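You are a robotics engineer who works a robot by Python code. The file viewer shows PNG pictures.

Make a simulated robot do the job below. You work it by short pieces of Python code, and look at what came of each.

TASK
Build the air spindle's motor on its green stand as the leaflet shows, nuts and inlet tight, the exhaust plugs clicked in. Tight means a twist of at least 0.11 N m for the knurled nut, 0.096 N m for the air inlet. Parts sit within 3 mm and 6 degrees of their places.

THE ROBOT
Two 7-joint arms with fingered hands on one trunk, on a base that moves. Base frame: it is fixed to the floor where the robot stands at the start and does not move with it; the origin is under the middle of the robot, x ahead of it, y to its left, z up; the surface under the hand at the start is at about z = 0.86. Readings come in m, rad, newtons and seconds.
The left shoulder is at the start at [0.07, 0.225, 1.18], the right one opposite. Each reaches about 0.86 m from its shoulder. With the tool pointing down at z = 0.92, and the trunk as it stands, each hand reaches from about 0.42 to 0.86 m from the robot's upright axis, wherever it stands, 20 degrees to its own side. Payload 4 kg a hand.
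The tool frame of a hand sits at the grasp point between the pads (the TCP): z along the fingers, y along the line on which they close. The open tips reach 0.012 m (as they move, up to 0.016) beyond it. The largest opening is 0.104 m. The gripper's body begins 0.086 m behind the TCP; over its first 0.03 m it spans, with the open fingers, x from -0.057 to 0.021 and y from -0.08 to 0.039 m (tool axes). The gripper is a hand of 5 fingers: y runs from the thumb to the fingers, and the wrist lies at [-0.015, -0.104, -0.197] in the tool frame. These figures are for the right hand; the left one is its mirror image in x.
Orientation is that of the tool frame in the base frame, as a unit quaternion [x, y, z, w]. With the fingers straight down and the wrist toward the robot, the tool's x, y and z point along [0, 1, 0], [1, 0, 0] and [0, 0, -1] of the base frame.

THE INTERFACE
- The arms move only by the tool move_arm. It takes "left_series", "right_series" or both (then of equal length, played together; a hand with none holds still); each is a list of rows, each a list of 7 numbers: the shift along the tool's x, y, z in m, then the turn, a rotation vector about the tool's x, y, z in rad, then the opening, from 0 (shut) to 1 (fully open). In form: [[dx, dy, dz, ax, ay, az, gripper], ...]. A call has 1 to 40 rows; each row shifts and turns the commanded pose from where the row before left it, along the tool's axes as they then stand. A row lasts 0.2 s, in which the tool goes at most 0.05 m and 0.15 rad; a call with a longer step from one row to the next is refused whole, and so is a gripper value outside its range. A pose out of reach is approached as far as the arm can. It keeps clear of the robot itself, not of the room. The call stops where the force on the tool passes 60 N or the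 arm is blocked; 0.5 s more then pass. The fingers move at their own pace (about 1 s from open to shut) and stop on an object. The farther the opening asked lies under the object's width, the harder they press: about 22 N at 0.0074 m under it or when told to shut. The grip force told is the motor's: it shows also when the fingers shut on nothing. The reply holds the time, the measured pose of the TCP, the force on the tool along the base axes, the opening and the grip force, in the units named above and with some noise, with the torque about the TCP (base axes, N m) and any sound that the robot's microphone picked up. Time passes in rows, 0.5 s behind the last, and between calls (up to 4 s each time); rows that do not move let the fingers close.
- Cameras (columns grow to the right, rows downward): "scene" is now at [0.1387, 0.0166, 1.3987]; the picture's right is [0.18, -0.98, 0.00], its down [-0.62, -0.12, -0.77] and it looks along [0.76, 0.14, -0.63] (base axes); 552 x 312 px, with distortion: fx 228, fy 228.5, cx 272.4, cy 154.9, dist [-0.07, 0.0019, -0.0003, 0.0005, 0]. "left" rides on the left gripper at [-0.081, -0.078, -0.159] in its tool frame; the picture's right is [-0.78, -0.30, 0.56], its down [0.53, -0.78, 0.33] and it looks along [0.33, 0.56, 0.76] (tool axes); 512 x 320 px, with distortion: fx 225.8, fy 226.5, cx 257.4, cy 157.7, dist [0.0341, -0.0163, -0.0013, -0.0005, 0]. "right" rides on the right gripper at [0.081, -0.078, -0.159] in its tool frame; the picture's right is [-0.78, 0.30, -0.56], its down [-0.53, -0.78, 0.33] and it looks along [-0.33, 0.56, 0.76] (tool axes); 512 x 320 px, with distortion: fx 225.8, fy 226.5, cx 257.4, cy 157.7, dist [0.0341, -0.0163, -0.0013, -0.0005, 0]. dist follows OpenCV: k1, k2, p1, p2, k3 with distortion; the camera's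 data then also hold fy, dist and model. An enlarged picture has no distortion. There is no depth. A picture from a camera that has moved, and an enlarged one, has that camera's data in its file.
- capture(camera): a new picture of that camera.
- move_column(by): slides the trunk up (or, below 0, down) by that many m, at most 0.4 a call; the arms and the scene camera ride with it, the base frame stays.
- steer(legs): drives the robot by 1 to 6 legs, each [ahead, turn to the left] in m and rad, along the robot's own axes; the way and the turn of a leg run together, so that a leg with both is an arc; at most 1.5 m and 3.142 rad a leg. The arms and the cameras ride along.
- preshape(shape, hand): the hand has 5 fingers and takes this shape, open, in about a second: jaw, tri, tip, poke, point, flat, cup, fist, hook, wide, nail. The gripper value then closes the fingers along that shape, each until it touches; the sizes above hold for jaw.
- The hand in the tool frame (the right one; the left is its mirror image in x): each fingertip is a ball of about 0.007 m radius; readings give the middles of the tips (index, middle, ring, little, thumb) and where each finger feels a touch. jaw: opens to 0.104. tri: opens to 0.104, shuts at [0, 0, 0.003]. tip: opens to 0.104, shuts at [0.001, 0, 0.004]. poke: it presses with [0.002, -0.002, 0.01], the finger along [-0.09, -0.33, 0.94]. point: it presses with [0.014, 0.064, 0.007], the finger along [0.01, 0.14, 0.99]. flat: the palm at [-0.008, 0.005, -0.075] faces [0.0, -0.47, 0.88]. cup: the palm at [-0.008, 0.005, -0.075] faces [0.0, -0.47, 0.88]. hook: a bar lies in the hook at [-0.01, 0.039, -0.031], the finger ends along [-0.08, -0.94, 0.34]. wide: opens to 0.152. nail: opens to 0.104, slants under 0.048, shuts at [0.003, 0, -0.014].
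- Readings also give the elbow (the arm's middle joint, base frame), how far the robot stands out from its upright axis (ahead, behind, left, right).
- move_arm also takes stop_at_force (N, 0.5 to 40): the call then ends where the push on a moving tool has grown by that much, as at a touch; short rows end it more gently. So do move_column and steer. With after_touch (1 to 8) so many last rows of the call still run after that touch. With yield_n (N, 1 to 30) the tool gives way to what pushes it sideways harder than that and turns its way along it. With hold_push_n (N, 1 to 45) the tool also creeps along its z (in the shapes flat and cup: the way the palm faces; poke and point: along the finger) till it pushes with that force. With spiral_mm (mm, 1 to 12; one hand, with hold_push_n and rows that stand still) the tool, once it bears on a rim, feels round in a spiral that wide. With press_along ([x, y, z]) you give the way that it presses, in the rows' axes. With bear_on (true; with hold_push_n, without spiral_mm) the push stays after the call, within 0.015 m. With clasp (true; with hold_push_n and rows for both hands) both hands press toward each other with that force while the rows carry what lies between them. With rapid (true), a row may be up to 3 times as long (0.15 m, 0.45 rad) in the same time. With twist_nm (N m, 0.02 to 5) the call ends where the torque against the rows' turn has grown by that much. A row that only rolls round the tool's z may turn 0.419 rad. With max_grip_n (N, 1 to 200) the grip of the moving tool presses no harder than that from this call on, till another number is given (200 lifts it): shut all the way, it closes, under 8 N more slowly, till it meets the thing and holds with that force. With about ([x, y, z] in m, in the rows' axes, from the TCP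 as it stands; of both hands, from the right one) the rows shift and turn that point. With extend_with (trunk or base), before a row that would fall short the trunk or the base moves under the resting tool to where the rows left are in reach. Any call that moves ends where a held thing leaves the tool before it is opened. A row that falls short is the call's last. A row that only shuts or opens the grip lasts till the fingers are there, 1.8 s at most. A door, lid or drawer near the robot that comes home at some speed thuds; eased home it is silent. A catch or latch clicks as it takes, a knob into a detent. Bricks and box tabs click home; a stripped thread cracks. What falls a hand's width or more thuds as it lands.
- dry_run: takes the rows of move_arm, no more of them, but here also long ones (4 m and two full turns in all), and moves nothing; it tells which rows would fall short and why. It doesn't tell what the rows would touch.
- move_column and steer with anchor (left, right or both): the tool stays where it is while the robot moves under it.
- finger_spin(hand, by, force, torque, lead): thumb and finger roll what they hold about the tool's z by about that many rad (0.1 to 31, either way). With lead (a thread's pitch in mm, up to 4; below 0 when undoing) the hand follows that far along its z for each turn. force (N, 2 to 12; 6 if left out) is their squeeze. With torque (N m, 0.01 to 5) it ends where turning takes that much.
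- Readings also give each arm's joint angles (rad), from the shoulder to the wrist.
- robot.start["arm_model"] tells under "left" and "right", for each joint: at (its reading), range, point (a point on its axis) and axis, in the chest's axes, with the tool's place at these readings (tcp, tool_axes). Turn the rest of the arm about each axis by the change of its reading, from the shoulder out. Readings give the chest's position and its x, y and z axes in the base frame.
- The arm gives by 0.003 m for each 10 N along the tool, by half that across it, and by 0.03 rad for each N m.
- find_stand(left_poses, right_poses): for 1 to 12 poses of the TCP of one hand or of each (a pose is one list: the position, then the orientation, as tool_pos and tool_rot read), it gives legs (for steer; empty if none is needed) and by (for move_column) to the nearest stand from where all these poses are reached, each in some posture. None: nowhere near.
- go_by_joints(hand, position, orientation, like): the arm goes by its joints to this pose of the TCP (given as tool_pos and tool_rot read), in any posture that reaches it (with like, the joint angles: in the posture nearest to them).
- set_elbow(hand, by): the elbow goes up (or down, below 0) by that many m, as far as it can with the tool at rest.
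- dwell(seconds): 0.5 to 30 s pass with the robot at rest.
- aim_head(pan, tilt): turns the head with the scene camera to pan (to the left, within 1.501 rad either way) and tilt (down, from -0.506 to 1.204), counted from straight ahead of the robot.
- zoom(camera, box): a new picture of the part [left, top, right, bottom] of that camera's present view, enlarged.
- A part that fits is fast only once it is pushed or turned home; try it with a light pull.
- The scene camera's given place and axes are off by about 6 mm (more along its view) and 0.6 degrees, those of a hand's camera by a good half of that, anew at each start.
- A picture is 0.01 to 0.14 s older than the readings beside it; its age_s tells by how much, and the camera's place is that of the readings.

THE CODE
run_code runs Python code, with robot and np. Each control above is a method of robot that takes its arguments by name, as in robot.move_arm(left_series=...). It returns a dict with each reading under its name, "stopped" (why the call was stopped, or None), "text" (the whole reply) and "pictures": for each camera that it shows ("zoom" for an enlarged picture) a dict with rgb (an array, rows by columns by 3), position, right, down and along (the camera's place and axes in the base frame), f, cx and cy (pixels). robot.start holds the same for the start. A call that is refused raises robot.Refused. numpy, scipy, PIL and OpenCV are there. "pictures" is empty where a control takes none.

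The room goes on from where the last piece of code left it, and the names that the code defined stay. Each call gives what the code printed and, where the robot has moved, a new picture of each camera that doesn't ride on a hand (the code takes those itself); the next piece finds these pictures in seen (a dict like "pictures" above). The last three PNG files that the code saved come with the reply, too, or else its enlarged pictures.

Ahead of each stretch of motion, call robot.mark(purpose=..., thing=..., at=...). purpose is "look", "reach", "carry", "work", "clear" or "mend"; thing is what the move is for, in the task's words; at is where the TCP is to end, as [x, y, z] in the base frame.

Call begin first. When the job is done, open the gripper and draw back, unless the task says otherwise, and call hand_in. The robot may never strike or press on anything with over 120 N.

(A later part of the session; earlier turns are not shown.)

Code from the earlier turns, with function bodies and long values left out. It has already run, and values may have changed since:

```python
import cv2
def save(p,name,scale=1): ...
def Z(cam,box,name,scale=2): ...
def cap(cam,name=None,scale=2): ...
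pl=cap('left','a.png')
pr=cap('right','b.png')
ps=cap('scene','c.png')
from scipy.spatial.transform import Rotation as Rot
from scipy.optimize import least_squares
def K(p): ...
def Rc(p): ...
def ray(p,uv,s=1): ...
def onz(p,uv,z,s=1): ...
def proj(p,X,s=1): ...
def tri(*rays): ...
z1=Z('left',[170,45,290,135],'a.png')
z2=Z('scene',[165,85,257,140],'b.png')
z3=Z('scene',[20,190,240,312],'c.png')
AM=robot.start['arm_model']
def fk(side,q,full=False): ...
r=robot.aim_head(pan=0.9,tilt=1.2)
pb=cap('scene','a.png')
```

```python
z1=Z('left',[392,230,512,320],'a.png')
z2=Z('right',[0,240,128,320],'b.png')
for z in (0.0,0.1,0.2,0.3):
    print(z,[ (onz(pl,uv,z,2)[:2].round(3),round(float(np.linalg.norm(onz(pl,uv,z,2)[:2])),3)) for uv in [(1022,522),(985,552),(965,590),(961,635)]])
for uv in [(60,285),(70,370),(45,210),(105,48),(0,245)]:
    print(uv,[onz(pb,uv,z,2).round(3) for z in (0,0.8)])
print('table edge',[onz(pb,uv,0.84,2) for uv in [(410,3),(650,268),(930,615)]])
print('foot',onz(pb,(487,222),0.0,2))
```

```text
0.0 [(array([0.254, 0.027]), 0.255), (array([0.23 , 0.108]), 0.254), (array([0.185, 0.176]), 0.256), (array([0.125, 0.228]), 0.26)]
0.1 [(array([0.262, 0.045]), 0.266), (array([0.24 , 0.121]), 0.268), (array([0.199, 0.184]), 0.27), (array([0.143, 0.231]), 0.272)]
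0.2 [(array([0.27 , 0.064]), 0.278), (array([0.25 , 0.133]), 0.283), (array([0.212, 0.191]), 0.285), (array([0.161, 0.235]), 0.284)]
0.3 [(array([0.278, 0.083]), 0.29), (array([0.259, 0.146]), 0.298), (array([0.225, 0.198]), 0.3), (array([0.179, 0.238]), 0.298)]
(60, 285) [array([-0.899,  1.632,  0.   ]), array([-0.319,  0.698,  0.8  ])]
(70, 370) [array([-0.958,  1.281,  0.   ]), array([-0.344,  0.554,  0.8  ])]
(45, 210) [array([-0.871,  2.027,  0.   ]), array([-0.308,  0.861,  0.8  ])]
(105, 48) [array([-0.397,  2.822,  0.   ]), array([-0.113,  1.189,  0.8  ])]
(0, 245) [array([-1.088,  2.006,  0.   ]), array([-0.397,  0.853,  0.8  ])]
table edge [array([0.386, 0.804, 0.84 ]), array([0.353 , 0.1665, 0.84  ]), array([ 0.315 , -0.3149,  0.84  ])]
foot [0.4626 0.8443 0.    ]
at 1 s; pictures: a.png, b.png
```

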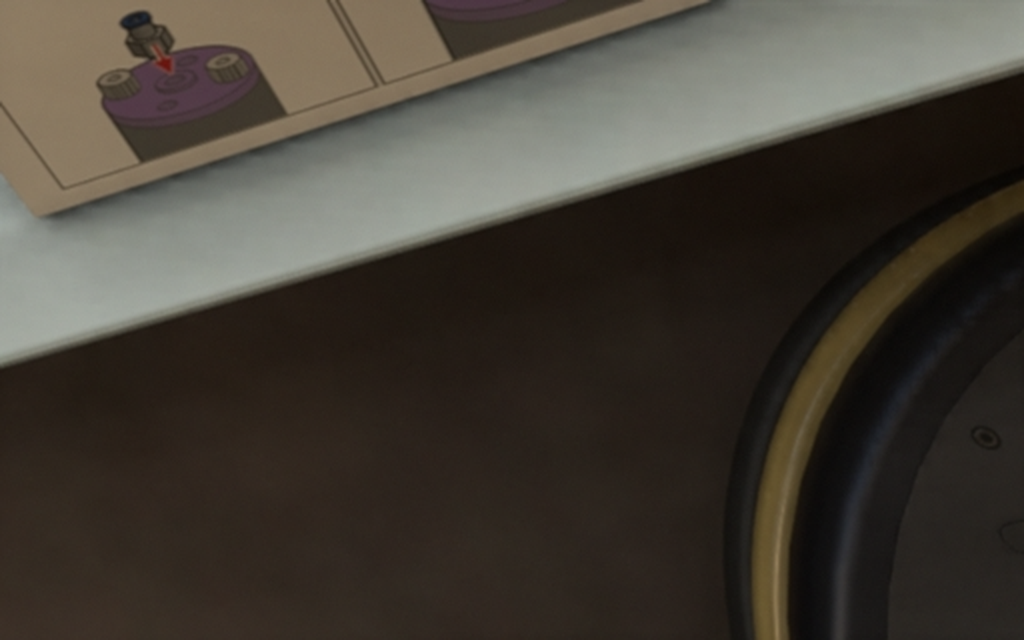

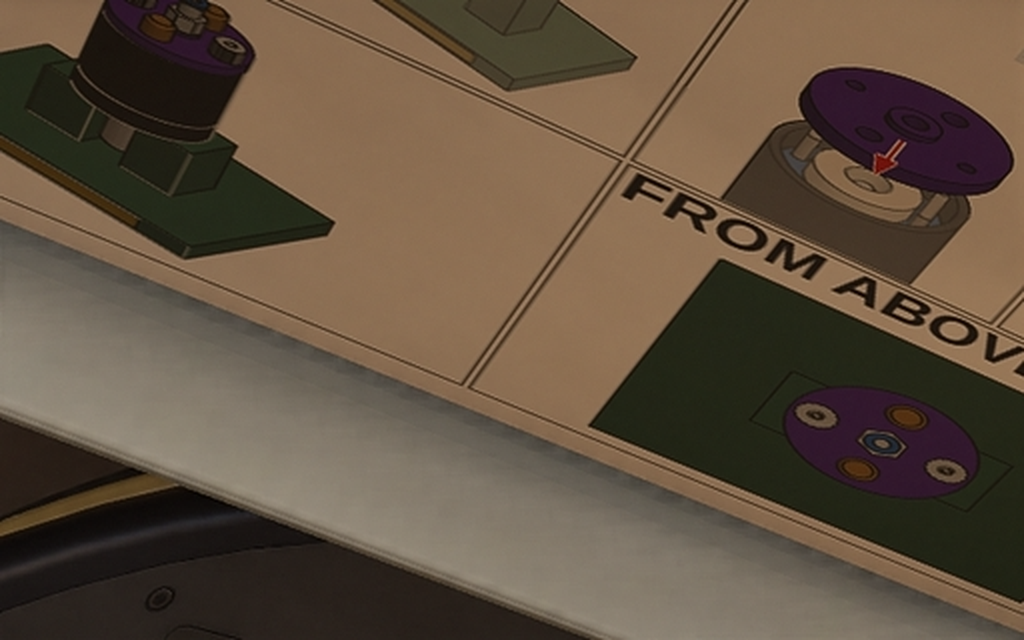

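```python
VIEWS={}
def zoom_at(cam,X,name=None,key=None,w=512/6,scale=2):
    p=robot.capture(camera=cam)['pictures'][cam]
    H,W=p['rgb'].shape[:2]
    u,v=proj(p,X); h=w*H/W
    l=min(max(u-w/2,0),W-w); t=min(max(v-h/2,0),H-h)
    r=robot.zoom(camera=cam,box=[float(l),float(t),float(l+w),float(t+h)])
    q=r['pictures']['zoom']
    if name: save(q,name,scale)
    if key: VIEWS[key]=q
    return q
PT={'b1':((316,180),.852),'b2':((478,212),.852),'gold':((395,177),.85),'rotor':((212,108),.90),'cyl':((411,355),.885),'v1':((158,199),.88),'v5':((305,297),.88),'blue':((321,117),.853),'white':((69,121),.853),'sleeve':((384,196),.92),'purple':((244,74),.853),'n1':((244,5),.857),'n2':((448,234),.857),'inlet':((447,268),.88),'p1':((398,298),.867),'p2':((437,326),.867)}
P0={k:onz(pr,uv,z,2) for k,(uv,z) in PT.items()}
for k,v in P0.items(): print(k,v)
def montage(ps_,name,cols=2,scale=1):
    ims=[np.asarray(p['rgb'] if isinstance(p,dict) else p).astype(np.uint8) for p in ps_]
    h=max(i.shape[0] for i in ims); w=max(i.shape[1] for i in ims)
    rows=(len(ims)+cols-1)//cols
    M=np.zeros((rows*h,cols*w,3),np.uint8)
    for n,i in enumerate(ims): M[(n//cols)*h:(n//cols)*h+i.shape[0],(n%cols)*w:(n%cols)*w+i.shape[1]]=i
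    save({'rgb':M},name,scale)
qs=[zoom_at('right',P0[k],key='0_'+k) for k in ['b1','gold','rotor','cyl','blue','purple','white','inlet','v1','v5','b2','n1']]
montage(qs[:4],'a.png',2,1.3); montage(qs[4:8],'b.png',2,1.3); montage(qs[8:],'c.png',2,1.3)
print(qs[0]['f'],qs[0]['rgb'].shape)
```

```text
b1 [0.7777 0.1191 0.852 ]
b2 [ 0.9013 -0.0744  0.852 ]
gold [0.8598 0.0493 0.85  ]
rotor [0.743  0.2234 0.9   ]
cyl [ 0.6277 -0.0757  0.885 ]
v1 [0.6358 0.2017 0.88  ]
v5 [0.6255 0.05   0.88  ]
blue [0.864  0.1621 0.853 ]
white [0.6701 0.3067 0.853 ]
sleeve [0.7646 0.044  0.92  ]
purple [0.8453 0.2504 0.853 ]
n1 [0.9333 0.3065 0.857 ]
n2 [ 0.8272 -0.0502  0.857 ]
inlet [ 0.7607 -0.0667  0.88  ]
p1 [ 0.6914 -0.0337  0.867 ]
p2 [ 0.6875 -0.0921  0.867 ]
1364.5 (320, 512, 3)
at 1 s; pictures: a.png, b.png, c.png
```

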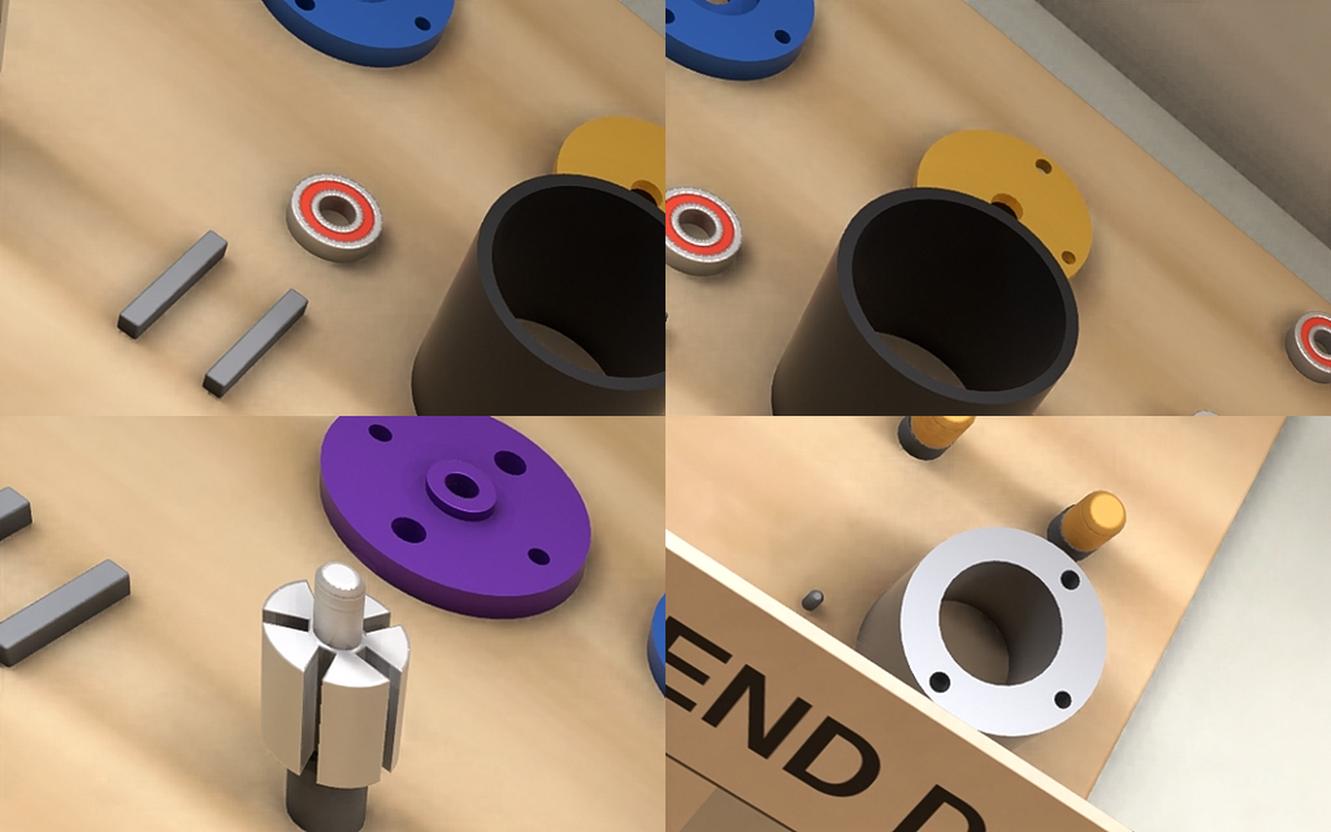

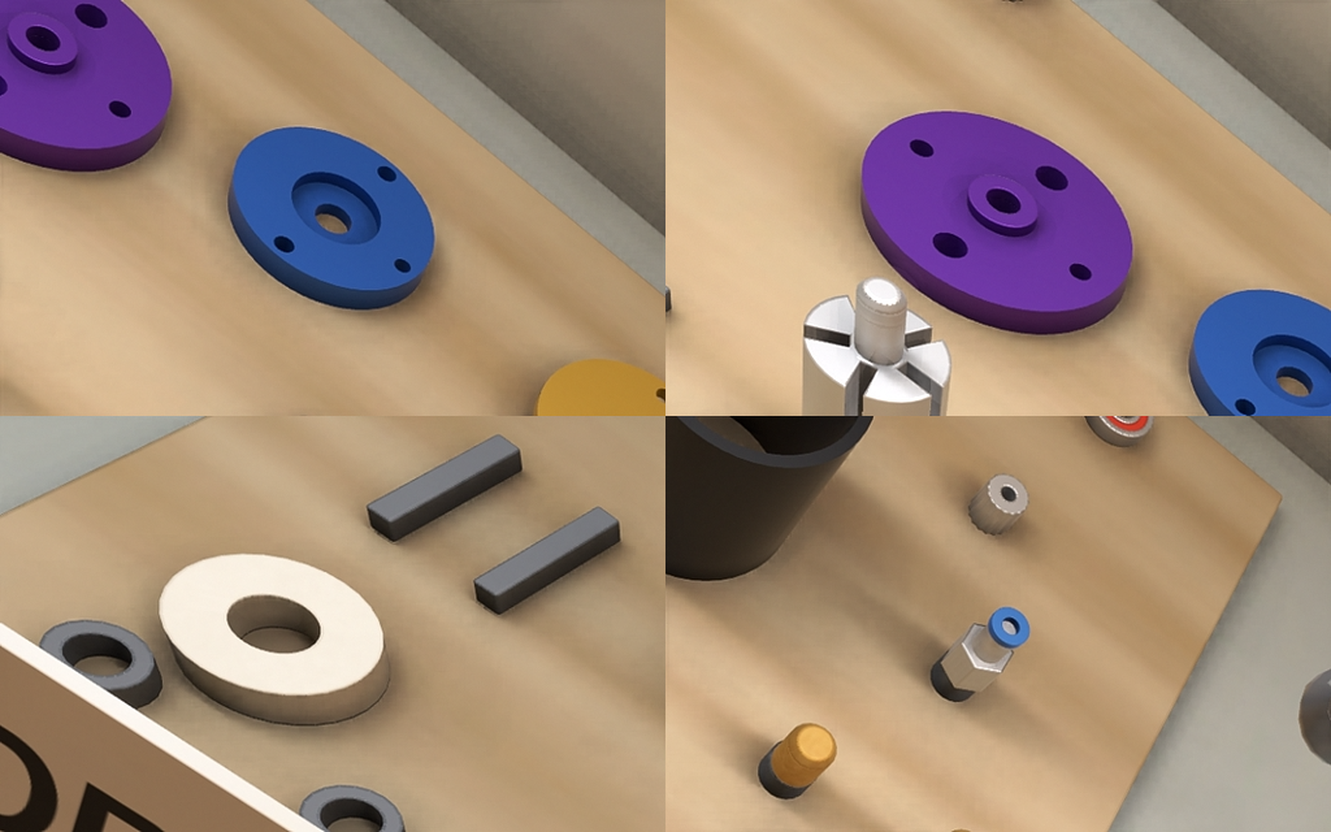

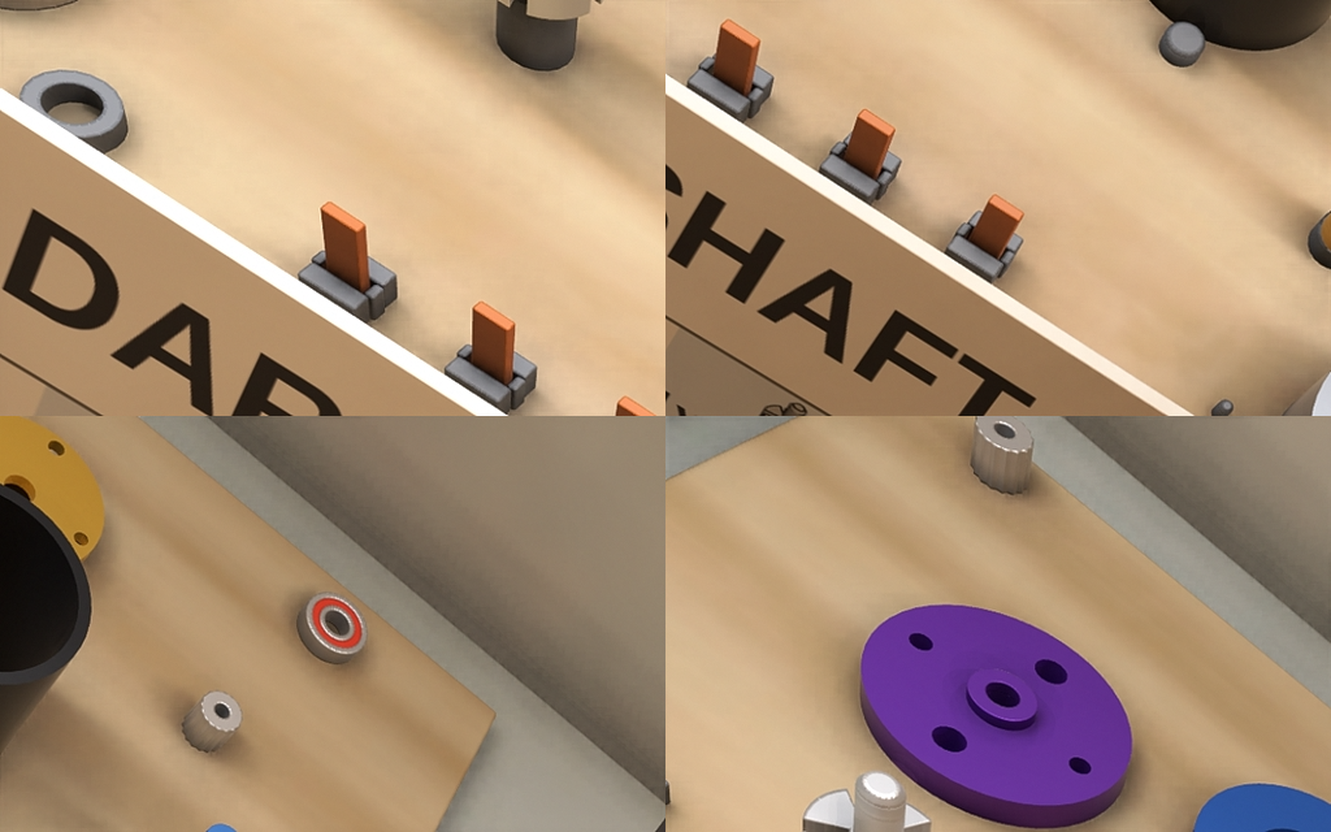

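```python
def ortho(p,C,half=0.05,res=0.0002,grid=0.01):
    n=int(round(2*half/res)); a=(np.arange(n)-(n-1)/2)*res
    # image up = +x, image right = -y
    X=C[0]-a[:,None]+0*a[None,:]; Y=C[1]-a[None,:]+0*a[:,None]
    P=np.stack([X.ravel(),Y.ravel(),np.full(n*n,C[2])],1)
    uv=proj(p,P).astype(np.float32).reshape(n,n,2)
    im=cv2.remap(np.asarray(p['rgb']).astype(np.uint8),uv[...,0],uv[...,1],cv2.INTER_CUBIC)
    if grid:
        k=int(half/grid)
        for i in range(-k,k+1):
            for j in range(-k,k+1):
                c=(int(round((n-1)/2+i*grid/res)),int(round((n-1)/2+j*grid/res)))
                cv2.drawMarker(im,c,(0,255,0) if (i or j) else (255,0,0),cv2.MARKER_CROSS,5 if (i or j) else 11,1)
    return im
montage([ortho(VIEWS['0_'+k],P0[k],0.045) for k in ['gold','cyl','blue','purple','white','b1']],'a.png',3)
montage([ortho(z,np.array(c),0.05) for z,c in [(zoom_at('left',[0.92,0.475,0.96],key='0_standL'),[0.92,0.475,0.931]),(VIEWS['0_rotor'],[0.743,0.2234,0.885])]],'b.png',2)
```

```text
at 1 s; pictures: a.png, b.png
```

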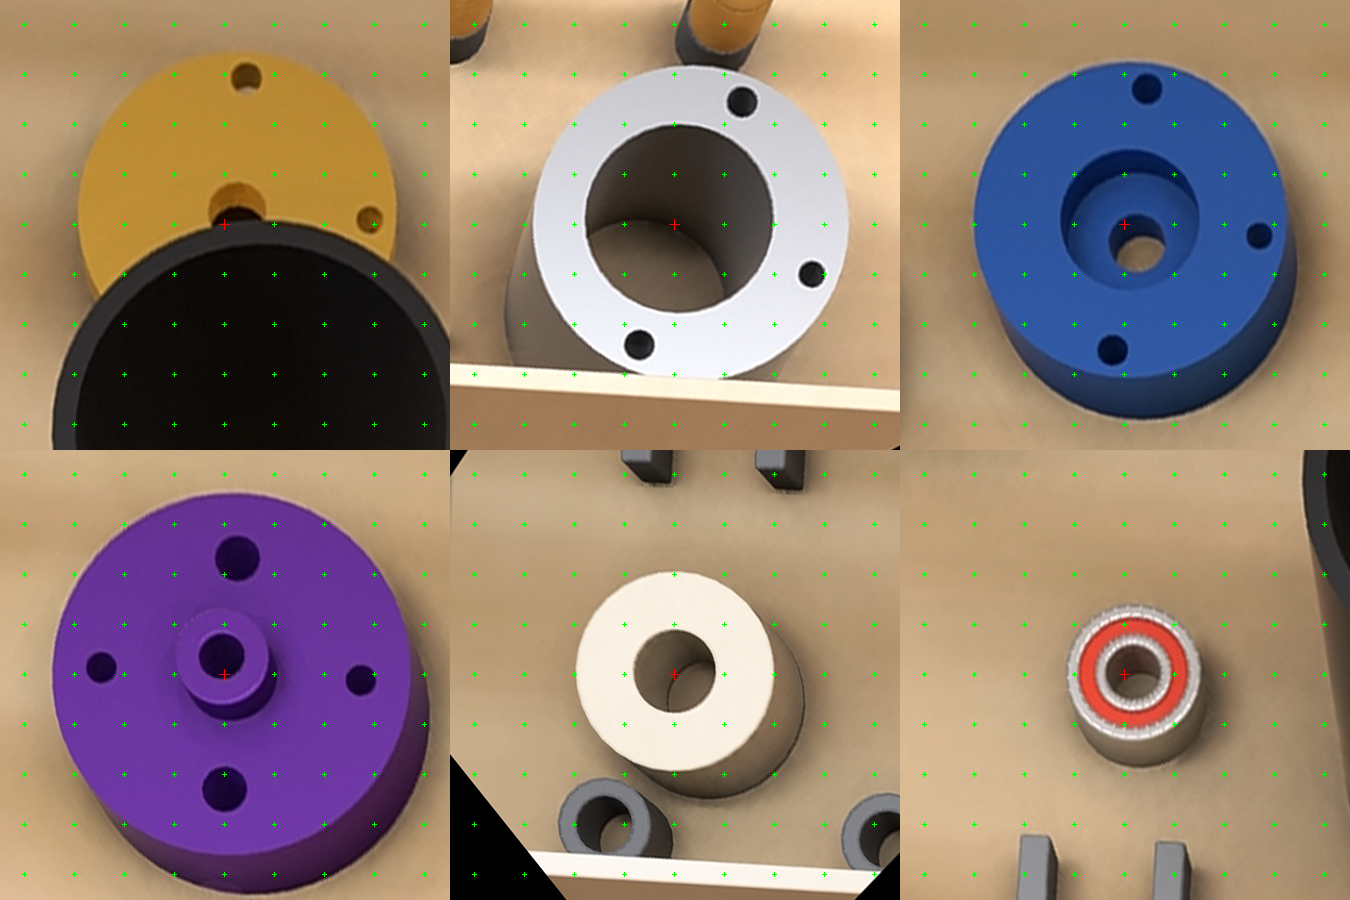

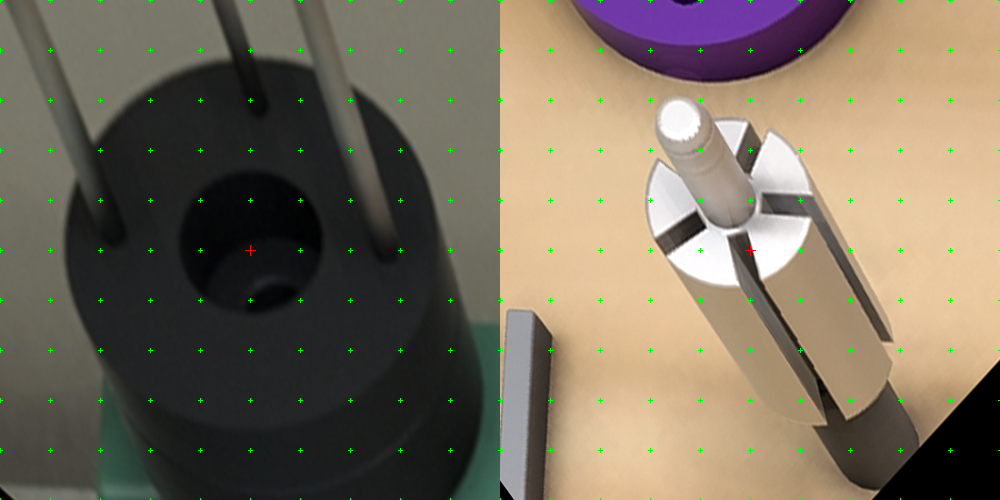

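```python
D=np.deg2rad
def Rt(psi,th=0.,ph=0.):
    # psi: heading of tool y (deg); th>0: hand body leans to tool -x side; ph: turn about tool x
    y=np.array([np.cos(D(psi)),np.sin(D(psi)),0]); z=np.array([0,0,-1.]); x=np.cross(y,z)
    return np.array([x,y,z]).T@Rot.from_rotvec([0,D(th),0]).as_matrix()@Rot.from_rotvec([D(ph),0,0]).as_matrix()
def Rz(a): return Rot.from_rotvec([0,0,a]).as_matrix()
LEAF=np.array([[0.539,0.325,1.108],[0.499,-0.112,1.112],[0.346,-0.10,0.85],[0.377,0.33,0.85]])
LP=np.array([LEAF[0]*(1-a)*(1-b)+LEAF[1]*a*(1-b)+LEAF[2]*a*b+LEAF[3]*(1-a)*b for a in np.linspace(0,1,45) for b in np.linspace(0,1,16)])
def segd(P,a,b):
    t=np.clip((P-a)@(b-a)/((b-a)@(b-a)),0,1); return np.linalg.norm(P-a-t[:,None]*(b-a),axis=1).min()
def clear(S,E,W,P,R):
    cam=P+R@np.array([0.081,-0.078,-0.159]); palm=P+R@np.array([-0.015,-0.02,-0.09])
    return min(segd(LP,S,E)-0.06,segd(LP,E,W)-0.052,segd(LP,W,palm)-0.05,segd(LP,cam,W)-0.03)
WOFF=np.array([-0.015,-0.104,-0.197])
def quick(base,zs,P,R):
    S=np.array([base[0],base[1],zs])+Rz(D(base[2]))@np.array([0.07,-0.225,0])
    W=np.array(P)+R@WOFF; d=np.linalg.norm(W-S)
    if d>0.638: return d,None
    a=(0.331**2-0.311**2+d*d)/(2*d); rr=np.sqrt(0.331**2-a*a); u=(W-S)/d
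    o=np.cross(u,[0,0,1.]); o/=np.linalg.norm(o); up=np.cross(o,u)
    return d,[round(clear(S,S+a*u+rr*(np.cos(s)*o+np.sin(s)*up),W,np.array(P),R),3) for s in (D(-30),0,D(45))]
ST=np.array([0.92,0.475,0.93])
jobs=[('b1',[.778,.119,.85],Rt(30,28)),('b1',[.778,.119,.85],Rt(0,28)),('b2',[.901,-.074,.85],Rt(-25)),('b2',[.901,-.074,.85],Rt(0,28)),('gold',[.862,.047,.85],Rt(-50)),('rotor',[.738,.218,.88],Rt(-20)),('cyl',[.628,-.078,.87],Rt(-94)),('v1',[.636,.2,.875],Rt(176)),('v5',[.625,.05,.875],Rt(176)),('v5',[.625,.05,.875],Rt(-94)),('blue',[.864,.162,.85],Rt(-50)),('white',[.67,.307,.85],Rt(-70)),('sleeve',[.765,.044,.90],Rt(-40)),('purple',[.845,.25,.85],Rt(0)),('n1',[.935,.306,.85],Rt(0)),('n2',[.827,-.05,.85],Rt(-35)),('inlet',[.76,-.067,.865],Rt(-40)),('p1',[.691,-.034,.86],Rt(-70)),('p2',[.687,-.092,.86],Rt(-70)),('stB',ST,Rt(41,28)),('st-60',ST+[0,0,.07],Rt(-60)),('st0',ST+[0,0,.07],Rt(10)),('st80',ST+[0,0,.07],Rt(84))]
for base,zs in [((0.075,0.37,55),1.33),((0.075,0.33,55),1.40)]:
    print(base,zs)
    for n,P,R in jobs: 
        d,c=quick(base,zs,P,R); print('  ',n,round(d,3),c)
```

```text
(0.075, 0.37, 55) 1.33
   b1 0.63 [np.float64(-0.038), np.float64(-0.015), np.float64(0.023)]
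   b1 0.565 [np.float64(-0.047), np.float64(-0.046), np.float64(0.014)]
   b2 0.669 None
   b2 0.758 None
   gold 0.589 [np.float64(-0.044), np.float64(0.009), np.float64(0.085)]
   rotor 0.424 [np.float64(-0.046), np.float64(-0.022), np.float64(0.039)]
   cyl 0.496 [np.float64(-0.045), np.float64(-0.048), np.float64(0.009)]
   v1 0.519 [np.float64(-0.045), np.float64(0.013), np.float64(0.102)]
   v5 0.556 [np.float64(-0.051), np.float64(-0.001), np.float64(0.076)]
   v5 0.434 [np.float64(-0.045), np.float64(-0.043), np.float64(0.018)]
   blue 0.566 [np.float64(-0.05), np.float64(0.014), np.float64(0.105)]
   white 0.44 [np.float64(-0.05), np.float64(-0.007), np.float64(0.034)]
   sleeve 0.485 [np.float64(-0.048), np.float64(-0.004), np.float64(0.066)]
   purple 0.528 [np.float64(-0.05), np.float64(0.003), np.float64(0.094)]
   n1 0.602 [np.float64(-0.028), np.float64(0.028), np.float64(0.099)]
   n2 0.599 [np.float64(-0.051), np.float64(-0.011), np.float64(0.052)]
   inlet 0.553 [np.float64(-0.05), np.float64(-0.029), np.float64(0.034)]
   p1 0.499 [np.float64(-0.049), np.float64(-0.046), np.float64(0.02)]
   p2 0.527 [np.float64(-0.046), np.float64(-0.046), np.float64(0.013)]
   stB 0.655 None
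   st-60 0.627 [np.float64(0.082), np.float64(0.11), np.float64(0.151)]
   st0 0.556 [np.float64(0.033), np.float64(0.106), np.float64(0.189)]
   st80 0.643 None
(0.075, 0.33, 55) 1.4
   b1 0.649 None
   b1 0.589 [np.float64(-0.043), np.float64(-0.031), np.float64(0.026)]
   b2 0.683 None
   b2 0.766 None
   gold 0.616 [np.float64(0.004), np.float64(0.041), np.float64(0.093)]
   rotor 0.466 [np.float64(-0.05), np.float64(-0.001), np.float64(0.045)]
   cyl 0.517 [np.float64(-0.043), np.float64(-0.033), np.float64(0.018)]
   v1 0.552 [np.float64(-0.019), np.float64(0.042), np.float64(0.112)]
   v5 0.577 [np.float64(-0.019), np.float64(0.025), np.float64(0.09)]
   v5 0.468 [np.float64(-0.043), np.float64(-0.025), np.float64(0.026)]
   blue 0.601 [np.float64(0.0), np.float64(0.049), np.float64(0.109)]
   white 0.498 [np.float64(-0.048), np.float64(0.003), np.float64(0.036)]
   sleeve 0.509 [np.float64(-0.031), np.float64(0.016), np.float64(0.077)]
   purple 0.566 [np.float64(-0.026), np.float64(0.032), np.float64(0.101)]
   n1 0.639 None
   n2 0.617 [np.float64(-0.011), np.float64(0.018), np.float64(0.064)]
   inlet 0.57 [np.float64(-0.044), np.float64(-0.009), np.float64(0.046)]
   p1 0.524 [np.float64(-0.044), np.float64(-0.028), np.float64(0.032)]
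   p2 0.546 [np.float64(-0.043), np.float64(-0.03), np.float64(0.024)]
   stB 0.686 None
   st-60 0.663 None
   st0 0.588 [np.float64(0.077), np.float64(0.142), np.float64(0.208)]
   st80 0.666 None
at 1 s; pictures: none, as the robot has not moved
```

```python
_m=AM['right']; _P=np.array(_m['point']); _A=np.array(_m['axis']); _A/=np.linalg.norm(_A,axis=1)[:,None]; _at=np.array(_m['at']); RNG=np.array(_m['range'])
_T=np.array(_m['tool_axes']).T; _tcp=np.array(_m['tcp'])
def rod_(a,t):
    Kx=np.array([[0,-a[2],a[1]],[a[2],0,-a[0]],[-a[1],a[0],0]]); return np.eye(3)+np.sin(t)*Kx+(1-np.cos(t))*Kx@Kx
def fkr(q):
    R=np.eye(3); t=np.zeros(3); pts=np.zeros((7,3)); ax=np.zeros((7,3))
    for i in range(7):
        pts[i]=R@_P[i]+t; ax[i]=R@_A[i]
        Ri=rod_(_A[i],q[i]-_at[i]); t=R@(_P[i]-Ri@_P[i])+t; R=R@Ri
    return R@_tcp+t,R@_T,pts,ax
def swivel(pts):
    S,E,W=pts[1],pts[3],pts[5]; u=(W-S)/np.linalg.norm(W-S); o=np.cross(u,[0,0,1.]); o/=np.linalg.norm(o); up=np.cross(o,u)
    return np.arctan2((E-S)@up,(E-S)@o)
def ik(base,zs,P,R,sw,q0):
    B=Rz(D(base[2])); t=np.array([base[0],base[1],zs]); Pc=B.T@(np.array(P)-t); Rch=B.T@R
    def f(q):
        p,r,pts,ax=fkr(q)
        return np.r_[(p-Pc)*5,Rot.from_matrix(r@Rch.T).as_rotvec(),0.1*((swivel(pts)-D(sw)+np.pi)%(2*np.pi)-np.pi)]
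    s=least_squares(f,np.clip(q0,RNG[:,0]+.02,RNG[:,1]-.02),bounds=(RNG[:,0]+.01,RNG[:,1]-.01),max_nfev=60)
    p,r,pts,ax=fkr(s.x); W=pts@B.T+t
    return s.x,np.linalg.norm(s.fun[:6]),np.rad2deg(swivel(pts)),clear(W[1],W[3],W[5],np.array(P),R)
q0=np.array(robot.start['right_joint angles']); print('start swivel',np.rad2deg(swivel(fkr(q0)[2])))
jobs=[('b1',[.778,.119,.85],Rt(-40,28)),('b2',[.901,-.074,.85],Rt(-60,28))]+jobs[4:19]+[('stB',ST,Rt(-40,28))]+jobs[20:]
for base,zs in [((0.075,0.35,55),1.35)]:
    print(base,zs)
    for n,P,R in jobs:
        q,e,sw,c=ik(base,zs,P,R,55,q0); print('  %-7s'%n,q.round(2),'err %.3f sw %.0f clr %.3f'%(e,sw,c))
```

```text
start swivel -4.063087603482291
(0.075, 0.35, 55) 1.35
  b1      [ 1.41  1.69 -2.56  1.5  -2.85  0.49 -0.25] err 0.228 sw 59 clr 0.067
  b2      [-0.05  1.13 -1.27  0.22 -2.85 -0.12  0.11] err 0.038 sw 76 clr 0.022
  gold    [ 0.24  1.4  -1.29  0.91 -2.01  0.59 -1.24] err 0.000 sw 55 clr 0.103
  rotor   [-0.62  1.65 -0.49  1.78 -2.78  0.83 -0.67] err 0.000 sw 55 clr 0.046
  cyl     [ 1.26  1.87 -2.56  1.51 -2.04  0.78 -0.45] err 0.011 sw 70 clr 0.035
  v1      [ 0.65  0.91 -2.56  0.13 -2.85 -1.86 -2.99] err 0.464 sw 106 clr 0.016
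  v5      [ 0.44  1.02 -2.56  0.13 -2.85 -1.78 -2.99] err 0.530 sw 121 clr 0.019
  v5      [ 1.31  1.78 -2.42  1.76 -2.11  1.09 -0.22] err 0.000 sw 55 clr 0.029
  blue    [ 1.08  1.31 -2.15  1.05 -2.02  0.74 -1.  ] err 0.000 sw 55 clr 0.119
  white   [ 1.48  1.08 -2.56  1.68 -1.96  1.17 -0.1 ] err 0.001 sw 50 clr 0.038
  sleeve  [ 1.19  1.82 -2.26  1.54 -2.54  0.65 -0.89] err 0.000 sw 55 clr 0.080
  purple  [ 1.2   1.39 -2.28  1.28 -2.77  0.38 -1.01] err 0.000 sw 55 clr 0.107
  n1      [ 1.08  1.09 -2.17  0.74 -1.77  0.25 -1.92] err 0.000 sw 55 clr 0.110
  n2      [-0.84  1.3  -0.19  0.86 -2.05  0.27 -1.62] err 0.000 sw 55 clr 0.069
  inlet   [ 1.03  1.65 -2.56  1.21 -2.85  0.25 -0.3 ] err 0.030 sw 87 clr 0.080
  p1      [ 1.26  1.77 -2.56  1.48 -2.31  0.69 -0.52] err 0.007 sw 70 clr 0.049
  p2      [ 1.03  1.7  -2.56  1.35 -2.28  0.46 -0.42] err 0.014 sw 86 clr 0.054
  stB     [ 1.54  0.9  -2.56  1.1  -2.26  0.69 -0.34] err 0.000 sw 53 clr 0.147
  st-60   [ 1.39  0.55 -2.45  0.23 -1.31  1.31 -1.35] err 0.000 sw 55 clr 0.139
  st0     [ 1.78  1.02 -2.56  1.1  -1.8   0.53 -1.91] err 0.001 sw 44 clr 0.196
  st80    [ 1.8   1.19 -2.56  1.28 -1.82  0.06 -2.99] err 0.489 sw 41 clr 0.180
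at 1 s; pictures: none, as the robot has not moved
```

```python
LOG=[]
def show(r,keys=('time_s','stopped','right_tool_pos','right_tool_rot','right_force','right_torque','right_finger_gap','right_finger_force','right_joint angles','right_elbow')):
    global S
    S=r; LOG.append({k:v for k,v in r.items() if k!='pictures'})
    for k in keys:
        if k in r: print(k,r[k],end=' | ')
    print()
    for l in r['text'].split('\n'):
        if not any(l.startswith(s) for s in ('time_s','left_','right_tool','right_force','right_torque','right_finger_','right_shape','right_fingertips','right_joint','right_elbow','trunk travel','robot x','stands out','chest','head pan')): print('  >>',l)
    return r
robot.mark(purpose='reach',thing='bearing',at=[0.901,-0.074,0.85])
r=show(robot.move_column(by=0.17,anchor='right'))
r=show(robot.preshape(shape='tip',hand='right'))
print(r['right_fingertips'])
r=show(robot.aim_head(pan=-0.05,tilt=0.75))
print(r['text'])
pr1=cap('right','a.png')
h1=zoom_at('scene',np.array(S['right_tool_pos'])+[0,0,0.04],'b.png',w=200)
```

```text
time_s 4.5 | stopped None | right_tool_pos [0.4881, -0.0524, 1.1998] | right_tool_rot [0.707, 0.707, -0.001, 0.0] | right_force [0.1, 0.2, -0.3] | right_torque [0.01, 0.02, 0.0] | right_finger_gap 0.1037 | right_finger_force 0.0 | right_joint angles [1.609, 0.531, -1.452, 2.091, -2.119, 1.651, -1.635] | right_elbow [0.3621, -0.3734, 1.3632] | 
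time_s 5.4 | stopped None | right_tool_pos [0.4882, -0.0524, 1.2003] | right_tool_rot [0.707, 0.707, -0.001, 0.0] | right_force [-0.4, -1.2, -0.1] | right_torque [0.0, -0.02, -0.03] | right_finger_gap 0.1033 | right_finger_force 0.1 | right_joint angles [1.611, 0.531, -1.45, 2.091, -2.119, 1.651, -1.635] | right_elbow [0.3621, -0.3734, 1.3632] | 
[[0.0007, 0.0581, 0.0028], [-0.009, -0.0039, -0.0457], [-0.0252, -0.007, -0.0528], [-0.0378, -0.0088, -0.0579], [-0.0007, -0.0599, 0.0024]]
time_s 7.0 | stopped None | right_tool_pos [0.4882, -0.0524, 1.1998] | right_tool_rot [0.707, 0.707, -0.001, 0.0] | right_force [0.1, 0.1, -0.1] | right_torque [0.01, 0.03, 0.0] | right_finger_gap 0.1039 | right_finger_force 0.0 | right_joint angles [1.611, 0.531, -1.45, 2.091, -2.117, 1.651, -1.637] | right_elbow [0.3621, -0.3734, 1.3632] | 
time_s: 7.0
left_tool_pos: [0.436, 0.352, 1.3192]
left_tool_rot: [0.708, 0.707, 0.0, 0.0]
left_force: [1.2, -0.1, -0.3]
left_torque: [0.02, -0.03, 0.02]
left_finger_gap: 0.1038
left_finger_force: 0.0
left_shape: jaw
left_fingertips: [[-0.0062, 0.0581, 0.0024], [0.0113, 0.0587, 0.004], [0.0278, 0.0607, -0.0002], [0.0436, 0.0578, -0.0195], [0.0005, -0.059, 0.0021]]
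left_joint angles: [0.991, 1.199, -0.23, 2.145, 1.342, -1.871, 0.648]
left_elbow: [0.1824, 0.5287, 1.2955]
right_tool_pos: [0.4882, -0.0524, 1.1998]
right_tool_rot: [0.707, 0.707, -0.001, 0.0]
right_force: [0.1, 0.1, -0.1]
right_torque: [0.01, 0.03, 0.0]
right_finger_gap: 0.1039
right_finger_force: 0.0
right_shape: tip
right_fingertips: [[0.0004, 0.058, 0.0022], [-0.0092, -0.0037, -0.0475], [-0.0247, -0.0067, -0.0552], [-0.037, -0.0084, -0.0625], [-0.0003, -0.06, 0.0014]]
right_joint angles: [1.611, 0.531, -1.45, 2.091, -2.117, 1.651, -1.637]
right_elbow: [0.3621, -0.3734, 1.3632]
trunk travel left (down, up): [-0.845, 0.095]
robot x, y, heading: [0.0007, -0.0009, -0.003]
stands out: [0.557, 0.27, 0.61, 0.439]
chest position: [-0.0002, 0.0004, 1.3489]
chest axes: [[1.0, 0.0, -0.0002], [0.0, 1.0, -0.0001], [0.0002, 0.0001, 1.0]]
head pan, tilt: [-0.052, 0.752]
at 7 s; pictures: scene, a.png, b.png
```

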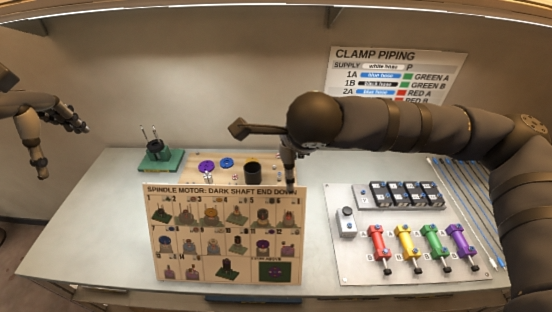

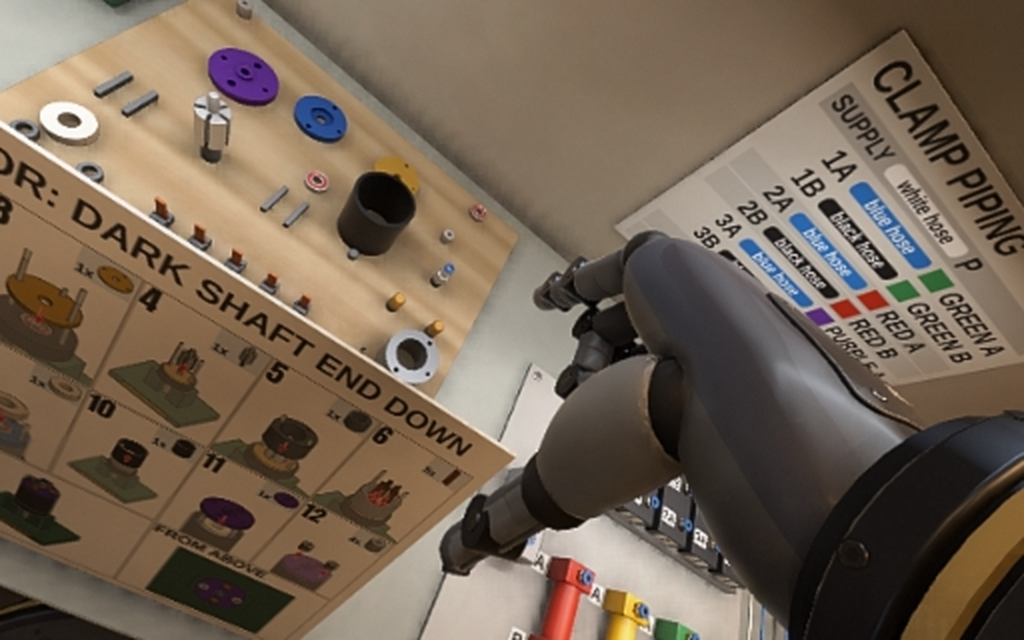

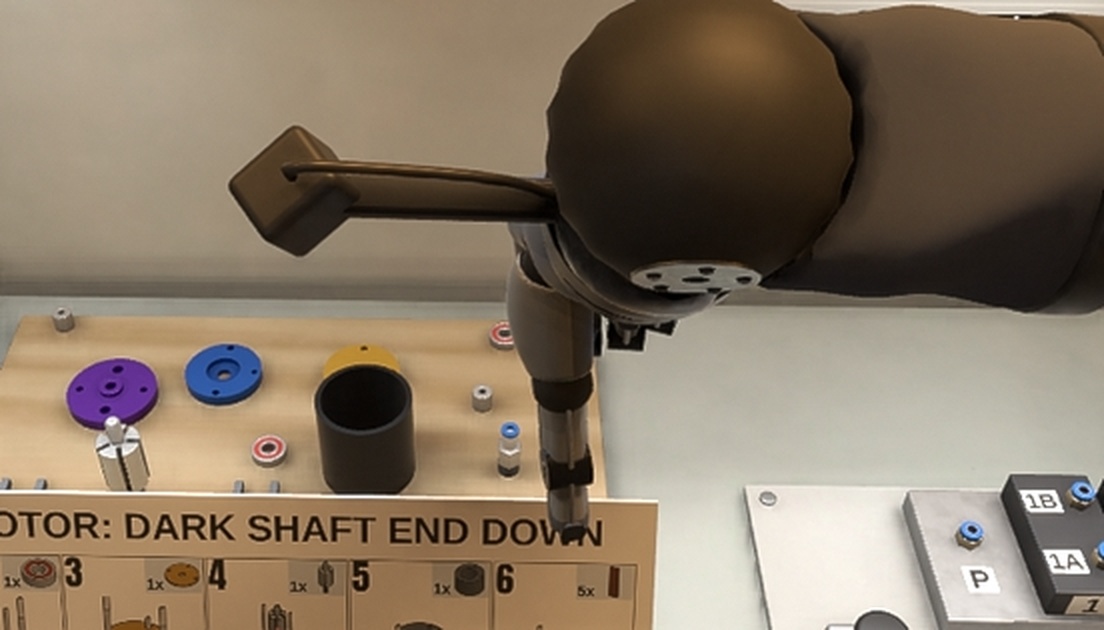

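```python
ps2=cap('scene','a.png')
print({k:v for k,v in ps2.items() if k!='rgb'})
z1=Z('scene',[270,0,400,73],'b.png')
z2=Z('scene',[0,0,150,85],'c.png')
```

```text
{'position': array([ 0.1372, -0.0044,  1.562 ]), 'right': array([-0.0516, -0.9987,  0.0001]), 'down': array([-0.6821,  0.0352, -0.7304]), 'along': array([ 0.7294, -0.0378, -0.683 ]), 'f': 228.0, 'cx': 272.4, 'cy': 154.9, 'fy': 228.5, 'dist': array([-0.07  ,  0.0019, -0.0003,  0.0005,  0.    ]), 'model': 'radial', 'age_s': 0.026}
at 7 s; pictures: a.png, b.png, c.png
```

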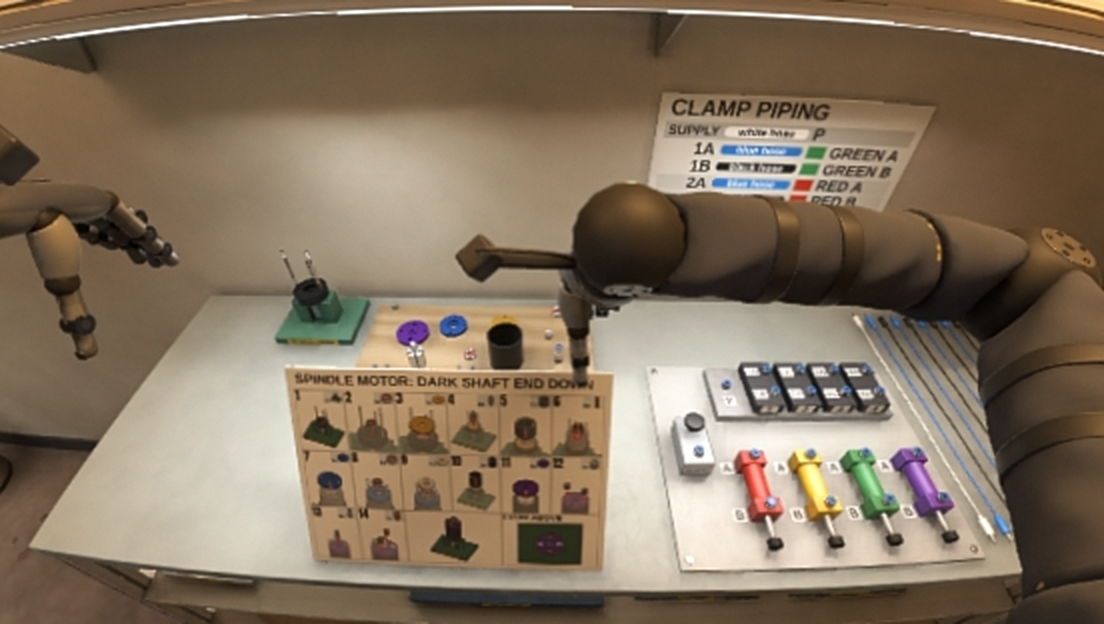

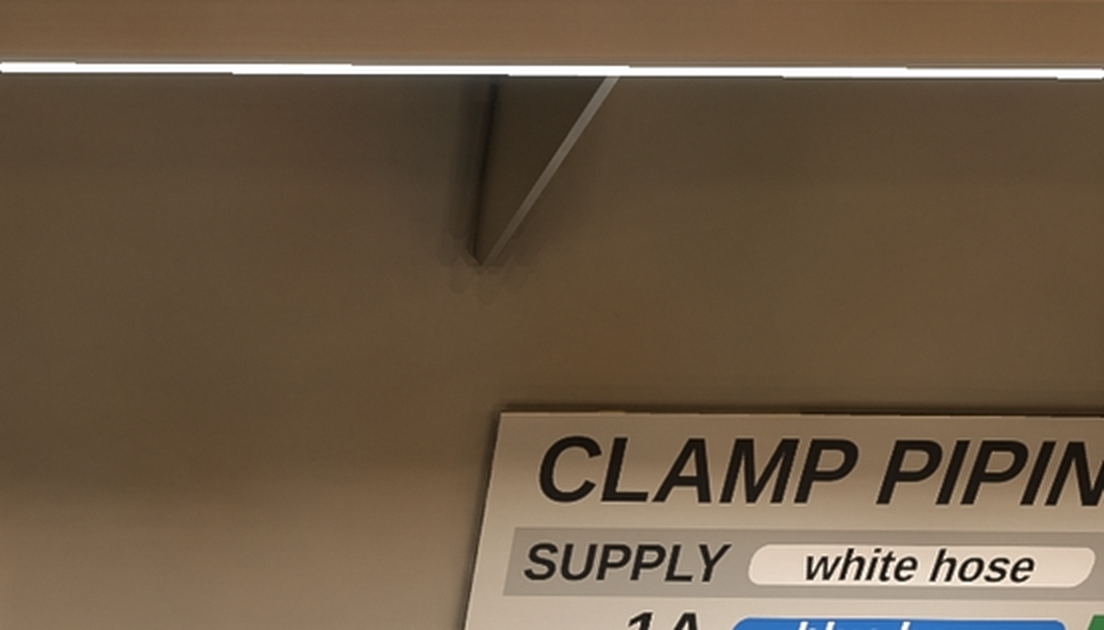

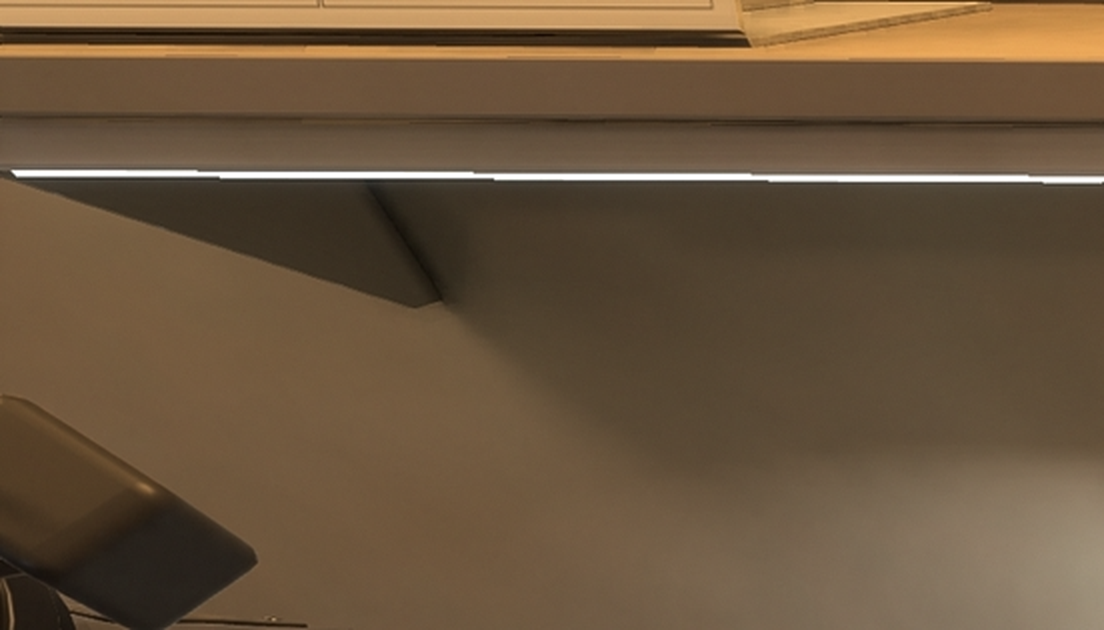

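```python
def onplane(p,uv,X0,n,s=1):
    o,d=ray(p,uv,s); n=np.array(n,float); return o+d*((np.array(X0)-o)@n)/(d@n)
a=D(-4); ex=np.array([np.cos(a),np.sin(a),0]); ey=np.array([-np.sin(a),np.cos(a),0])
print('table back',onz(ps2,(212,296),0.84,2),onz(ps2,(640,300),0.84,2),'front',onz(ps2,(33,547),0.84,2),onz(ps2,(600,591),0.84,2),onz(ps2,(1000,572),0.84,2))
for wx in (0.99,1.03):
    b=onplane(z1,(470,255),[wx,0,0],ex,2); print('bracket1 wall',b,'hyp top',onplane(z1,(615,76),b,ey,2))
    b=onplane(z2,(441,300),[wx,0,0],ex,2); print('bracket2 wall',b,'hyp top',onplane(z2,(10,178),b,ey,2))
print('poster',tri(ray(ps2,(663,93),2),ray(pr1,(905,31),2)),tri(ray(ps2,(936,107),2),ray(pr1,(905,31),2)))
print(onplane(ps2,(663,93),[0.99,0,0],ex,2), onplane(pr1,(905,31),[0.99,0,0],ex,2))
```

```text
table back [1.0032 0.7866 0.84  ] [ 0.9324 -0.2715  0.84  ] front [0.3857 0.8229 0.84  ] [ 0.321  -0.0918  0.84  ] [ 0.2823 -0.7142  0.84  ]
bracket1 wall [ 0.9737 -0.2325  1.3634] hyp top [ 0.7874 -0.2195  1.4575]
bracket2 wall [1.0455 0.7944 1.3658] hyp top [0.8766 0.8062 1.4561]
bracket1 wall [ 1.013  -0.2432  1.3541] hyp top [ 0.8179 -0.2296  1.4525]
bracket2 wall [1.0882 0.8319 1.3566] hyp top [0.9113 0.8442 1.4511]
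poster (array([ 0.9192, -0.2378,  1.3202]), [0.004913892302556263, 0.004913892302556394]) (array([0.0986, 0.1169, 1.4793]), [0.12220092960543076, 0.12220092960543107])
[ 0.972  -0.2579  1.3001] [ 0.9718 -0.2605  1.3198]
at 7 s; pictures: none, as the robot has not moved
```

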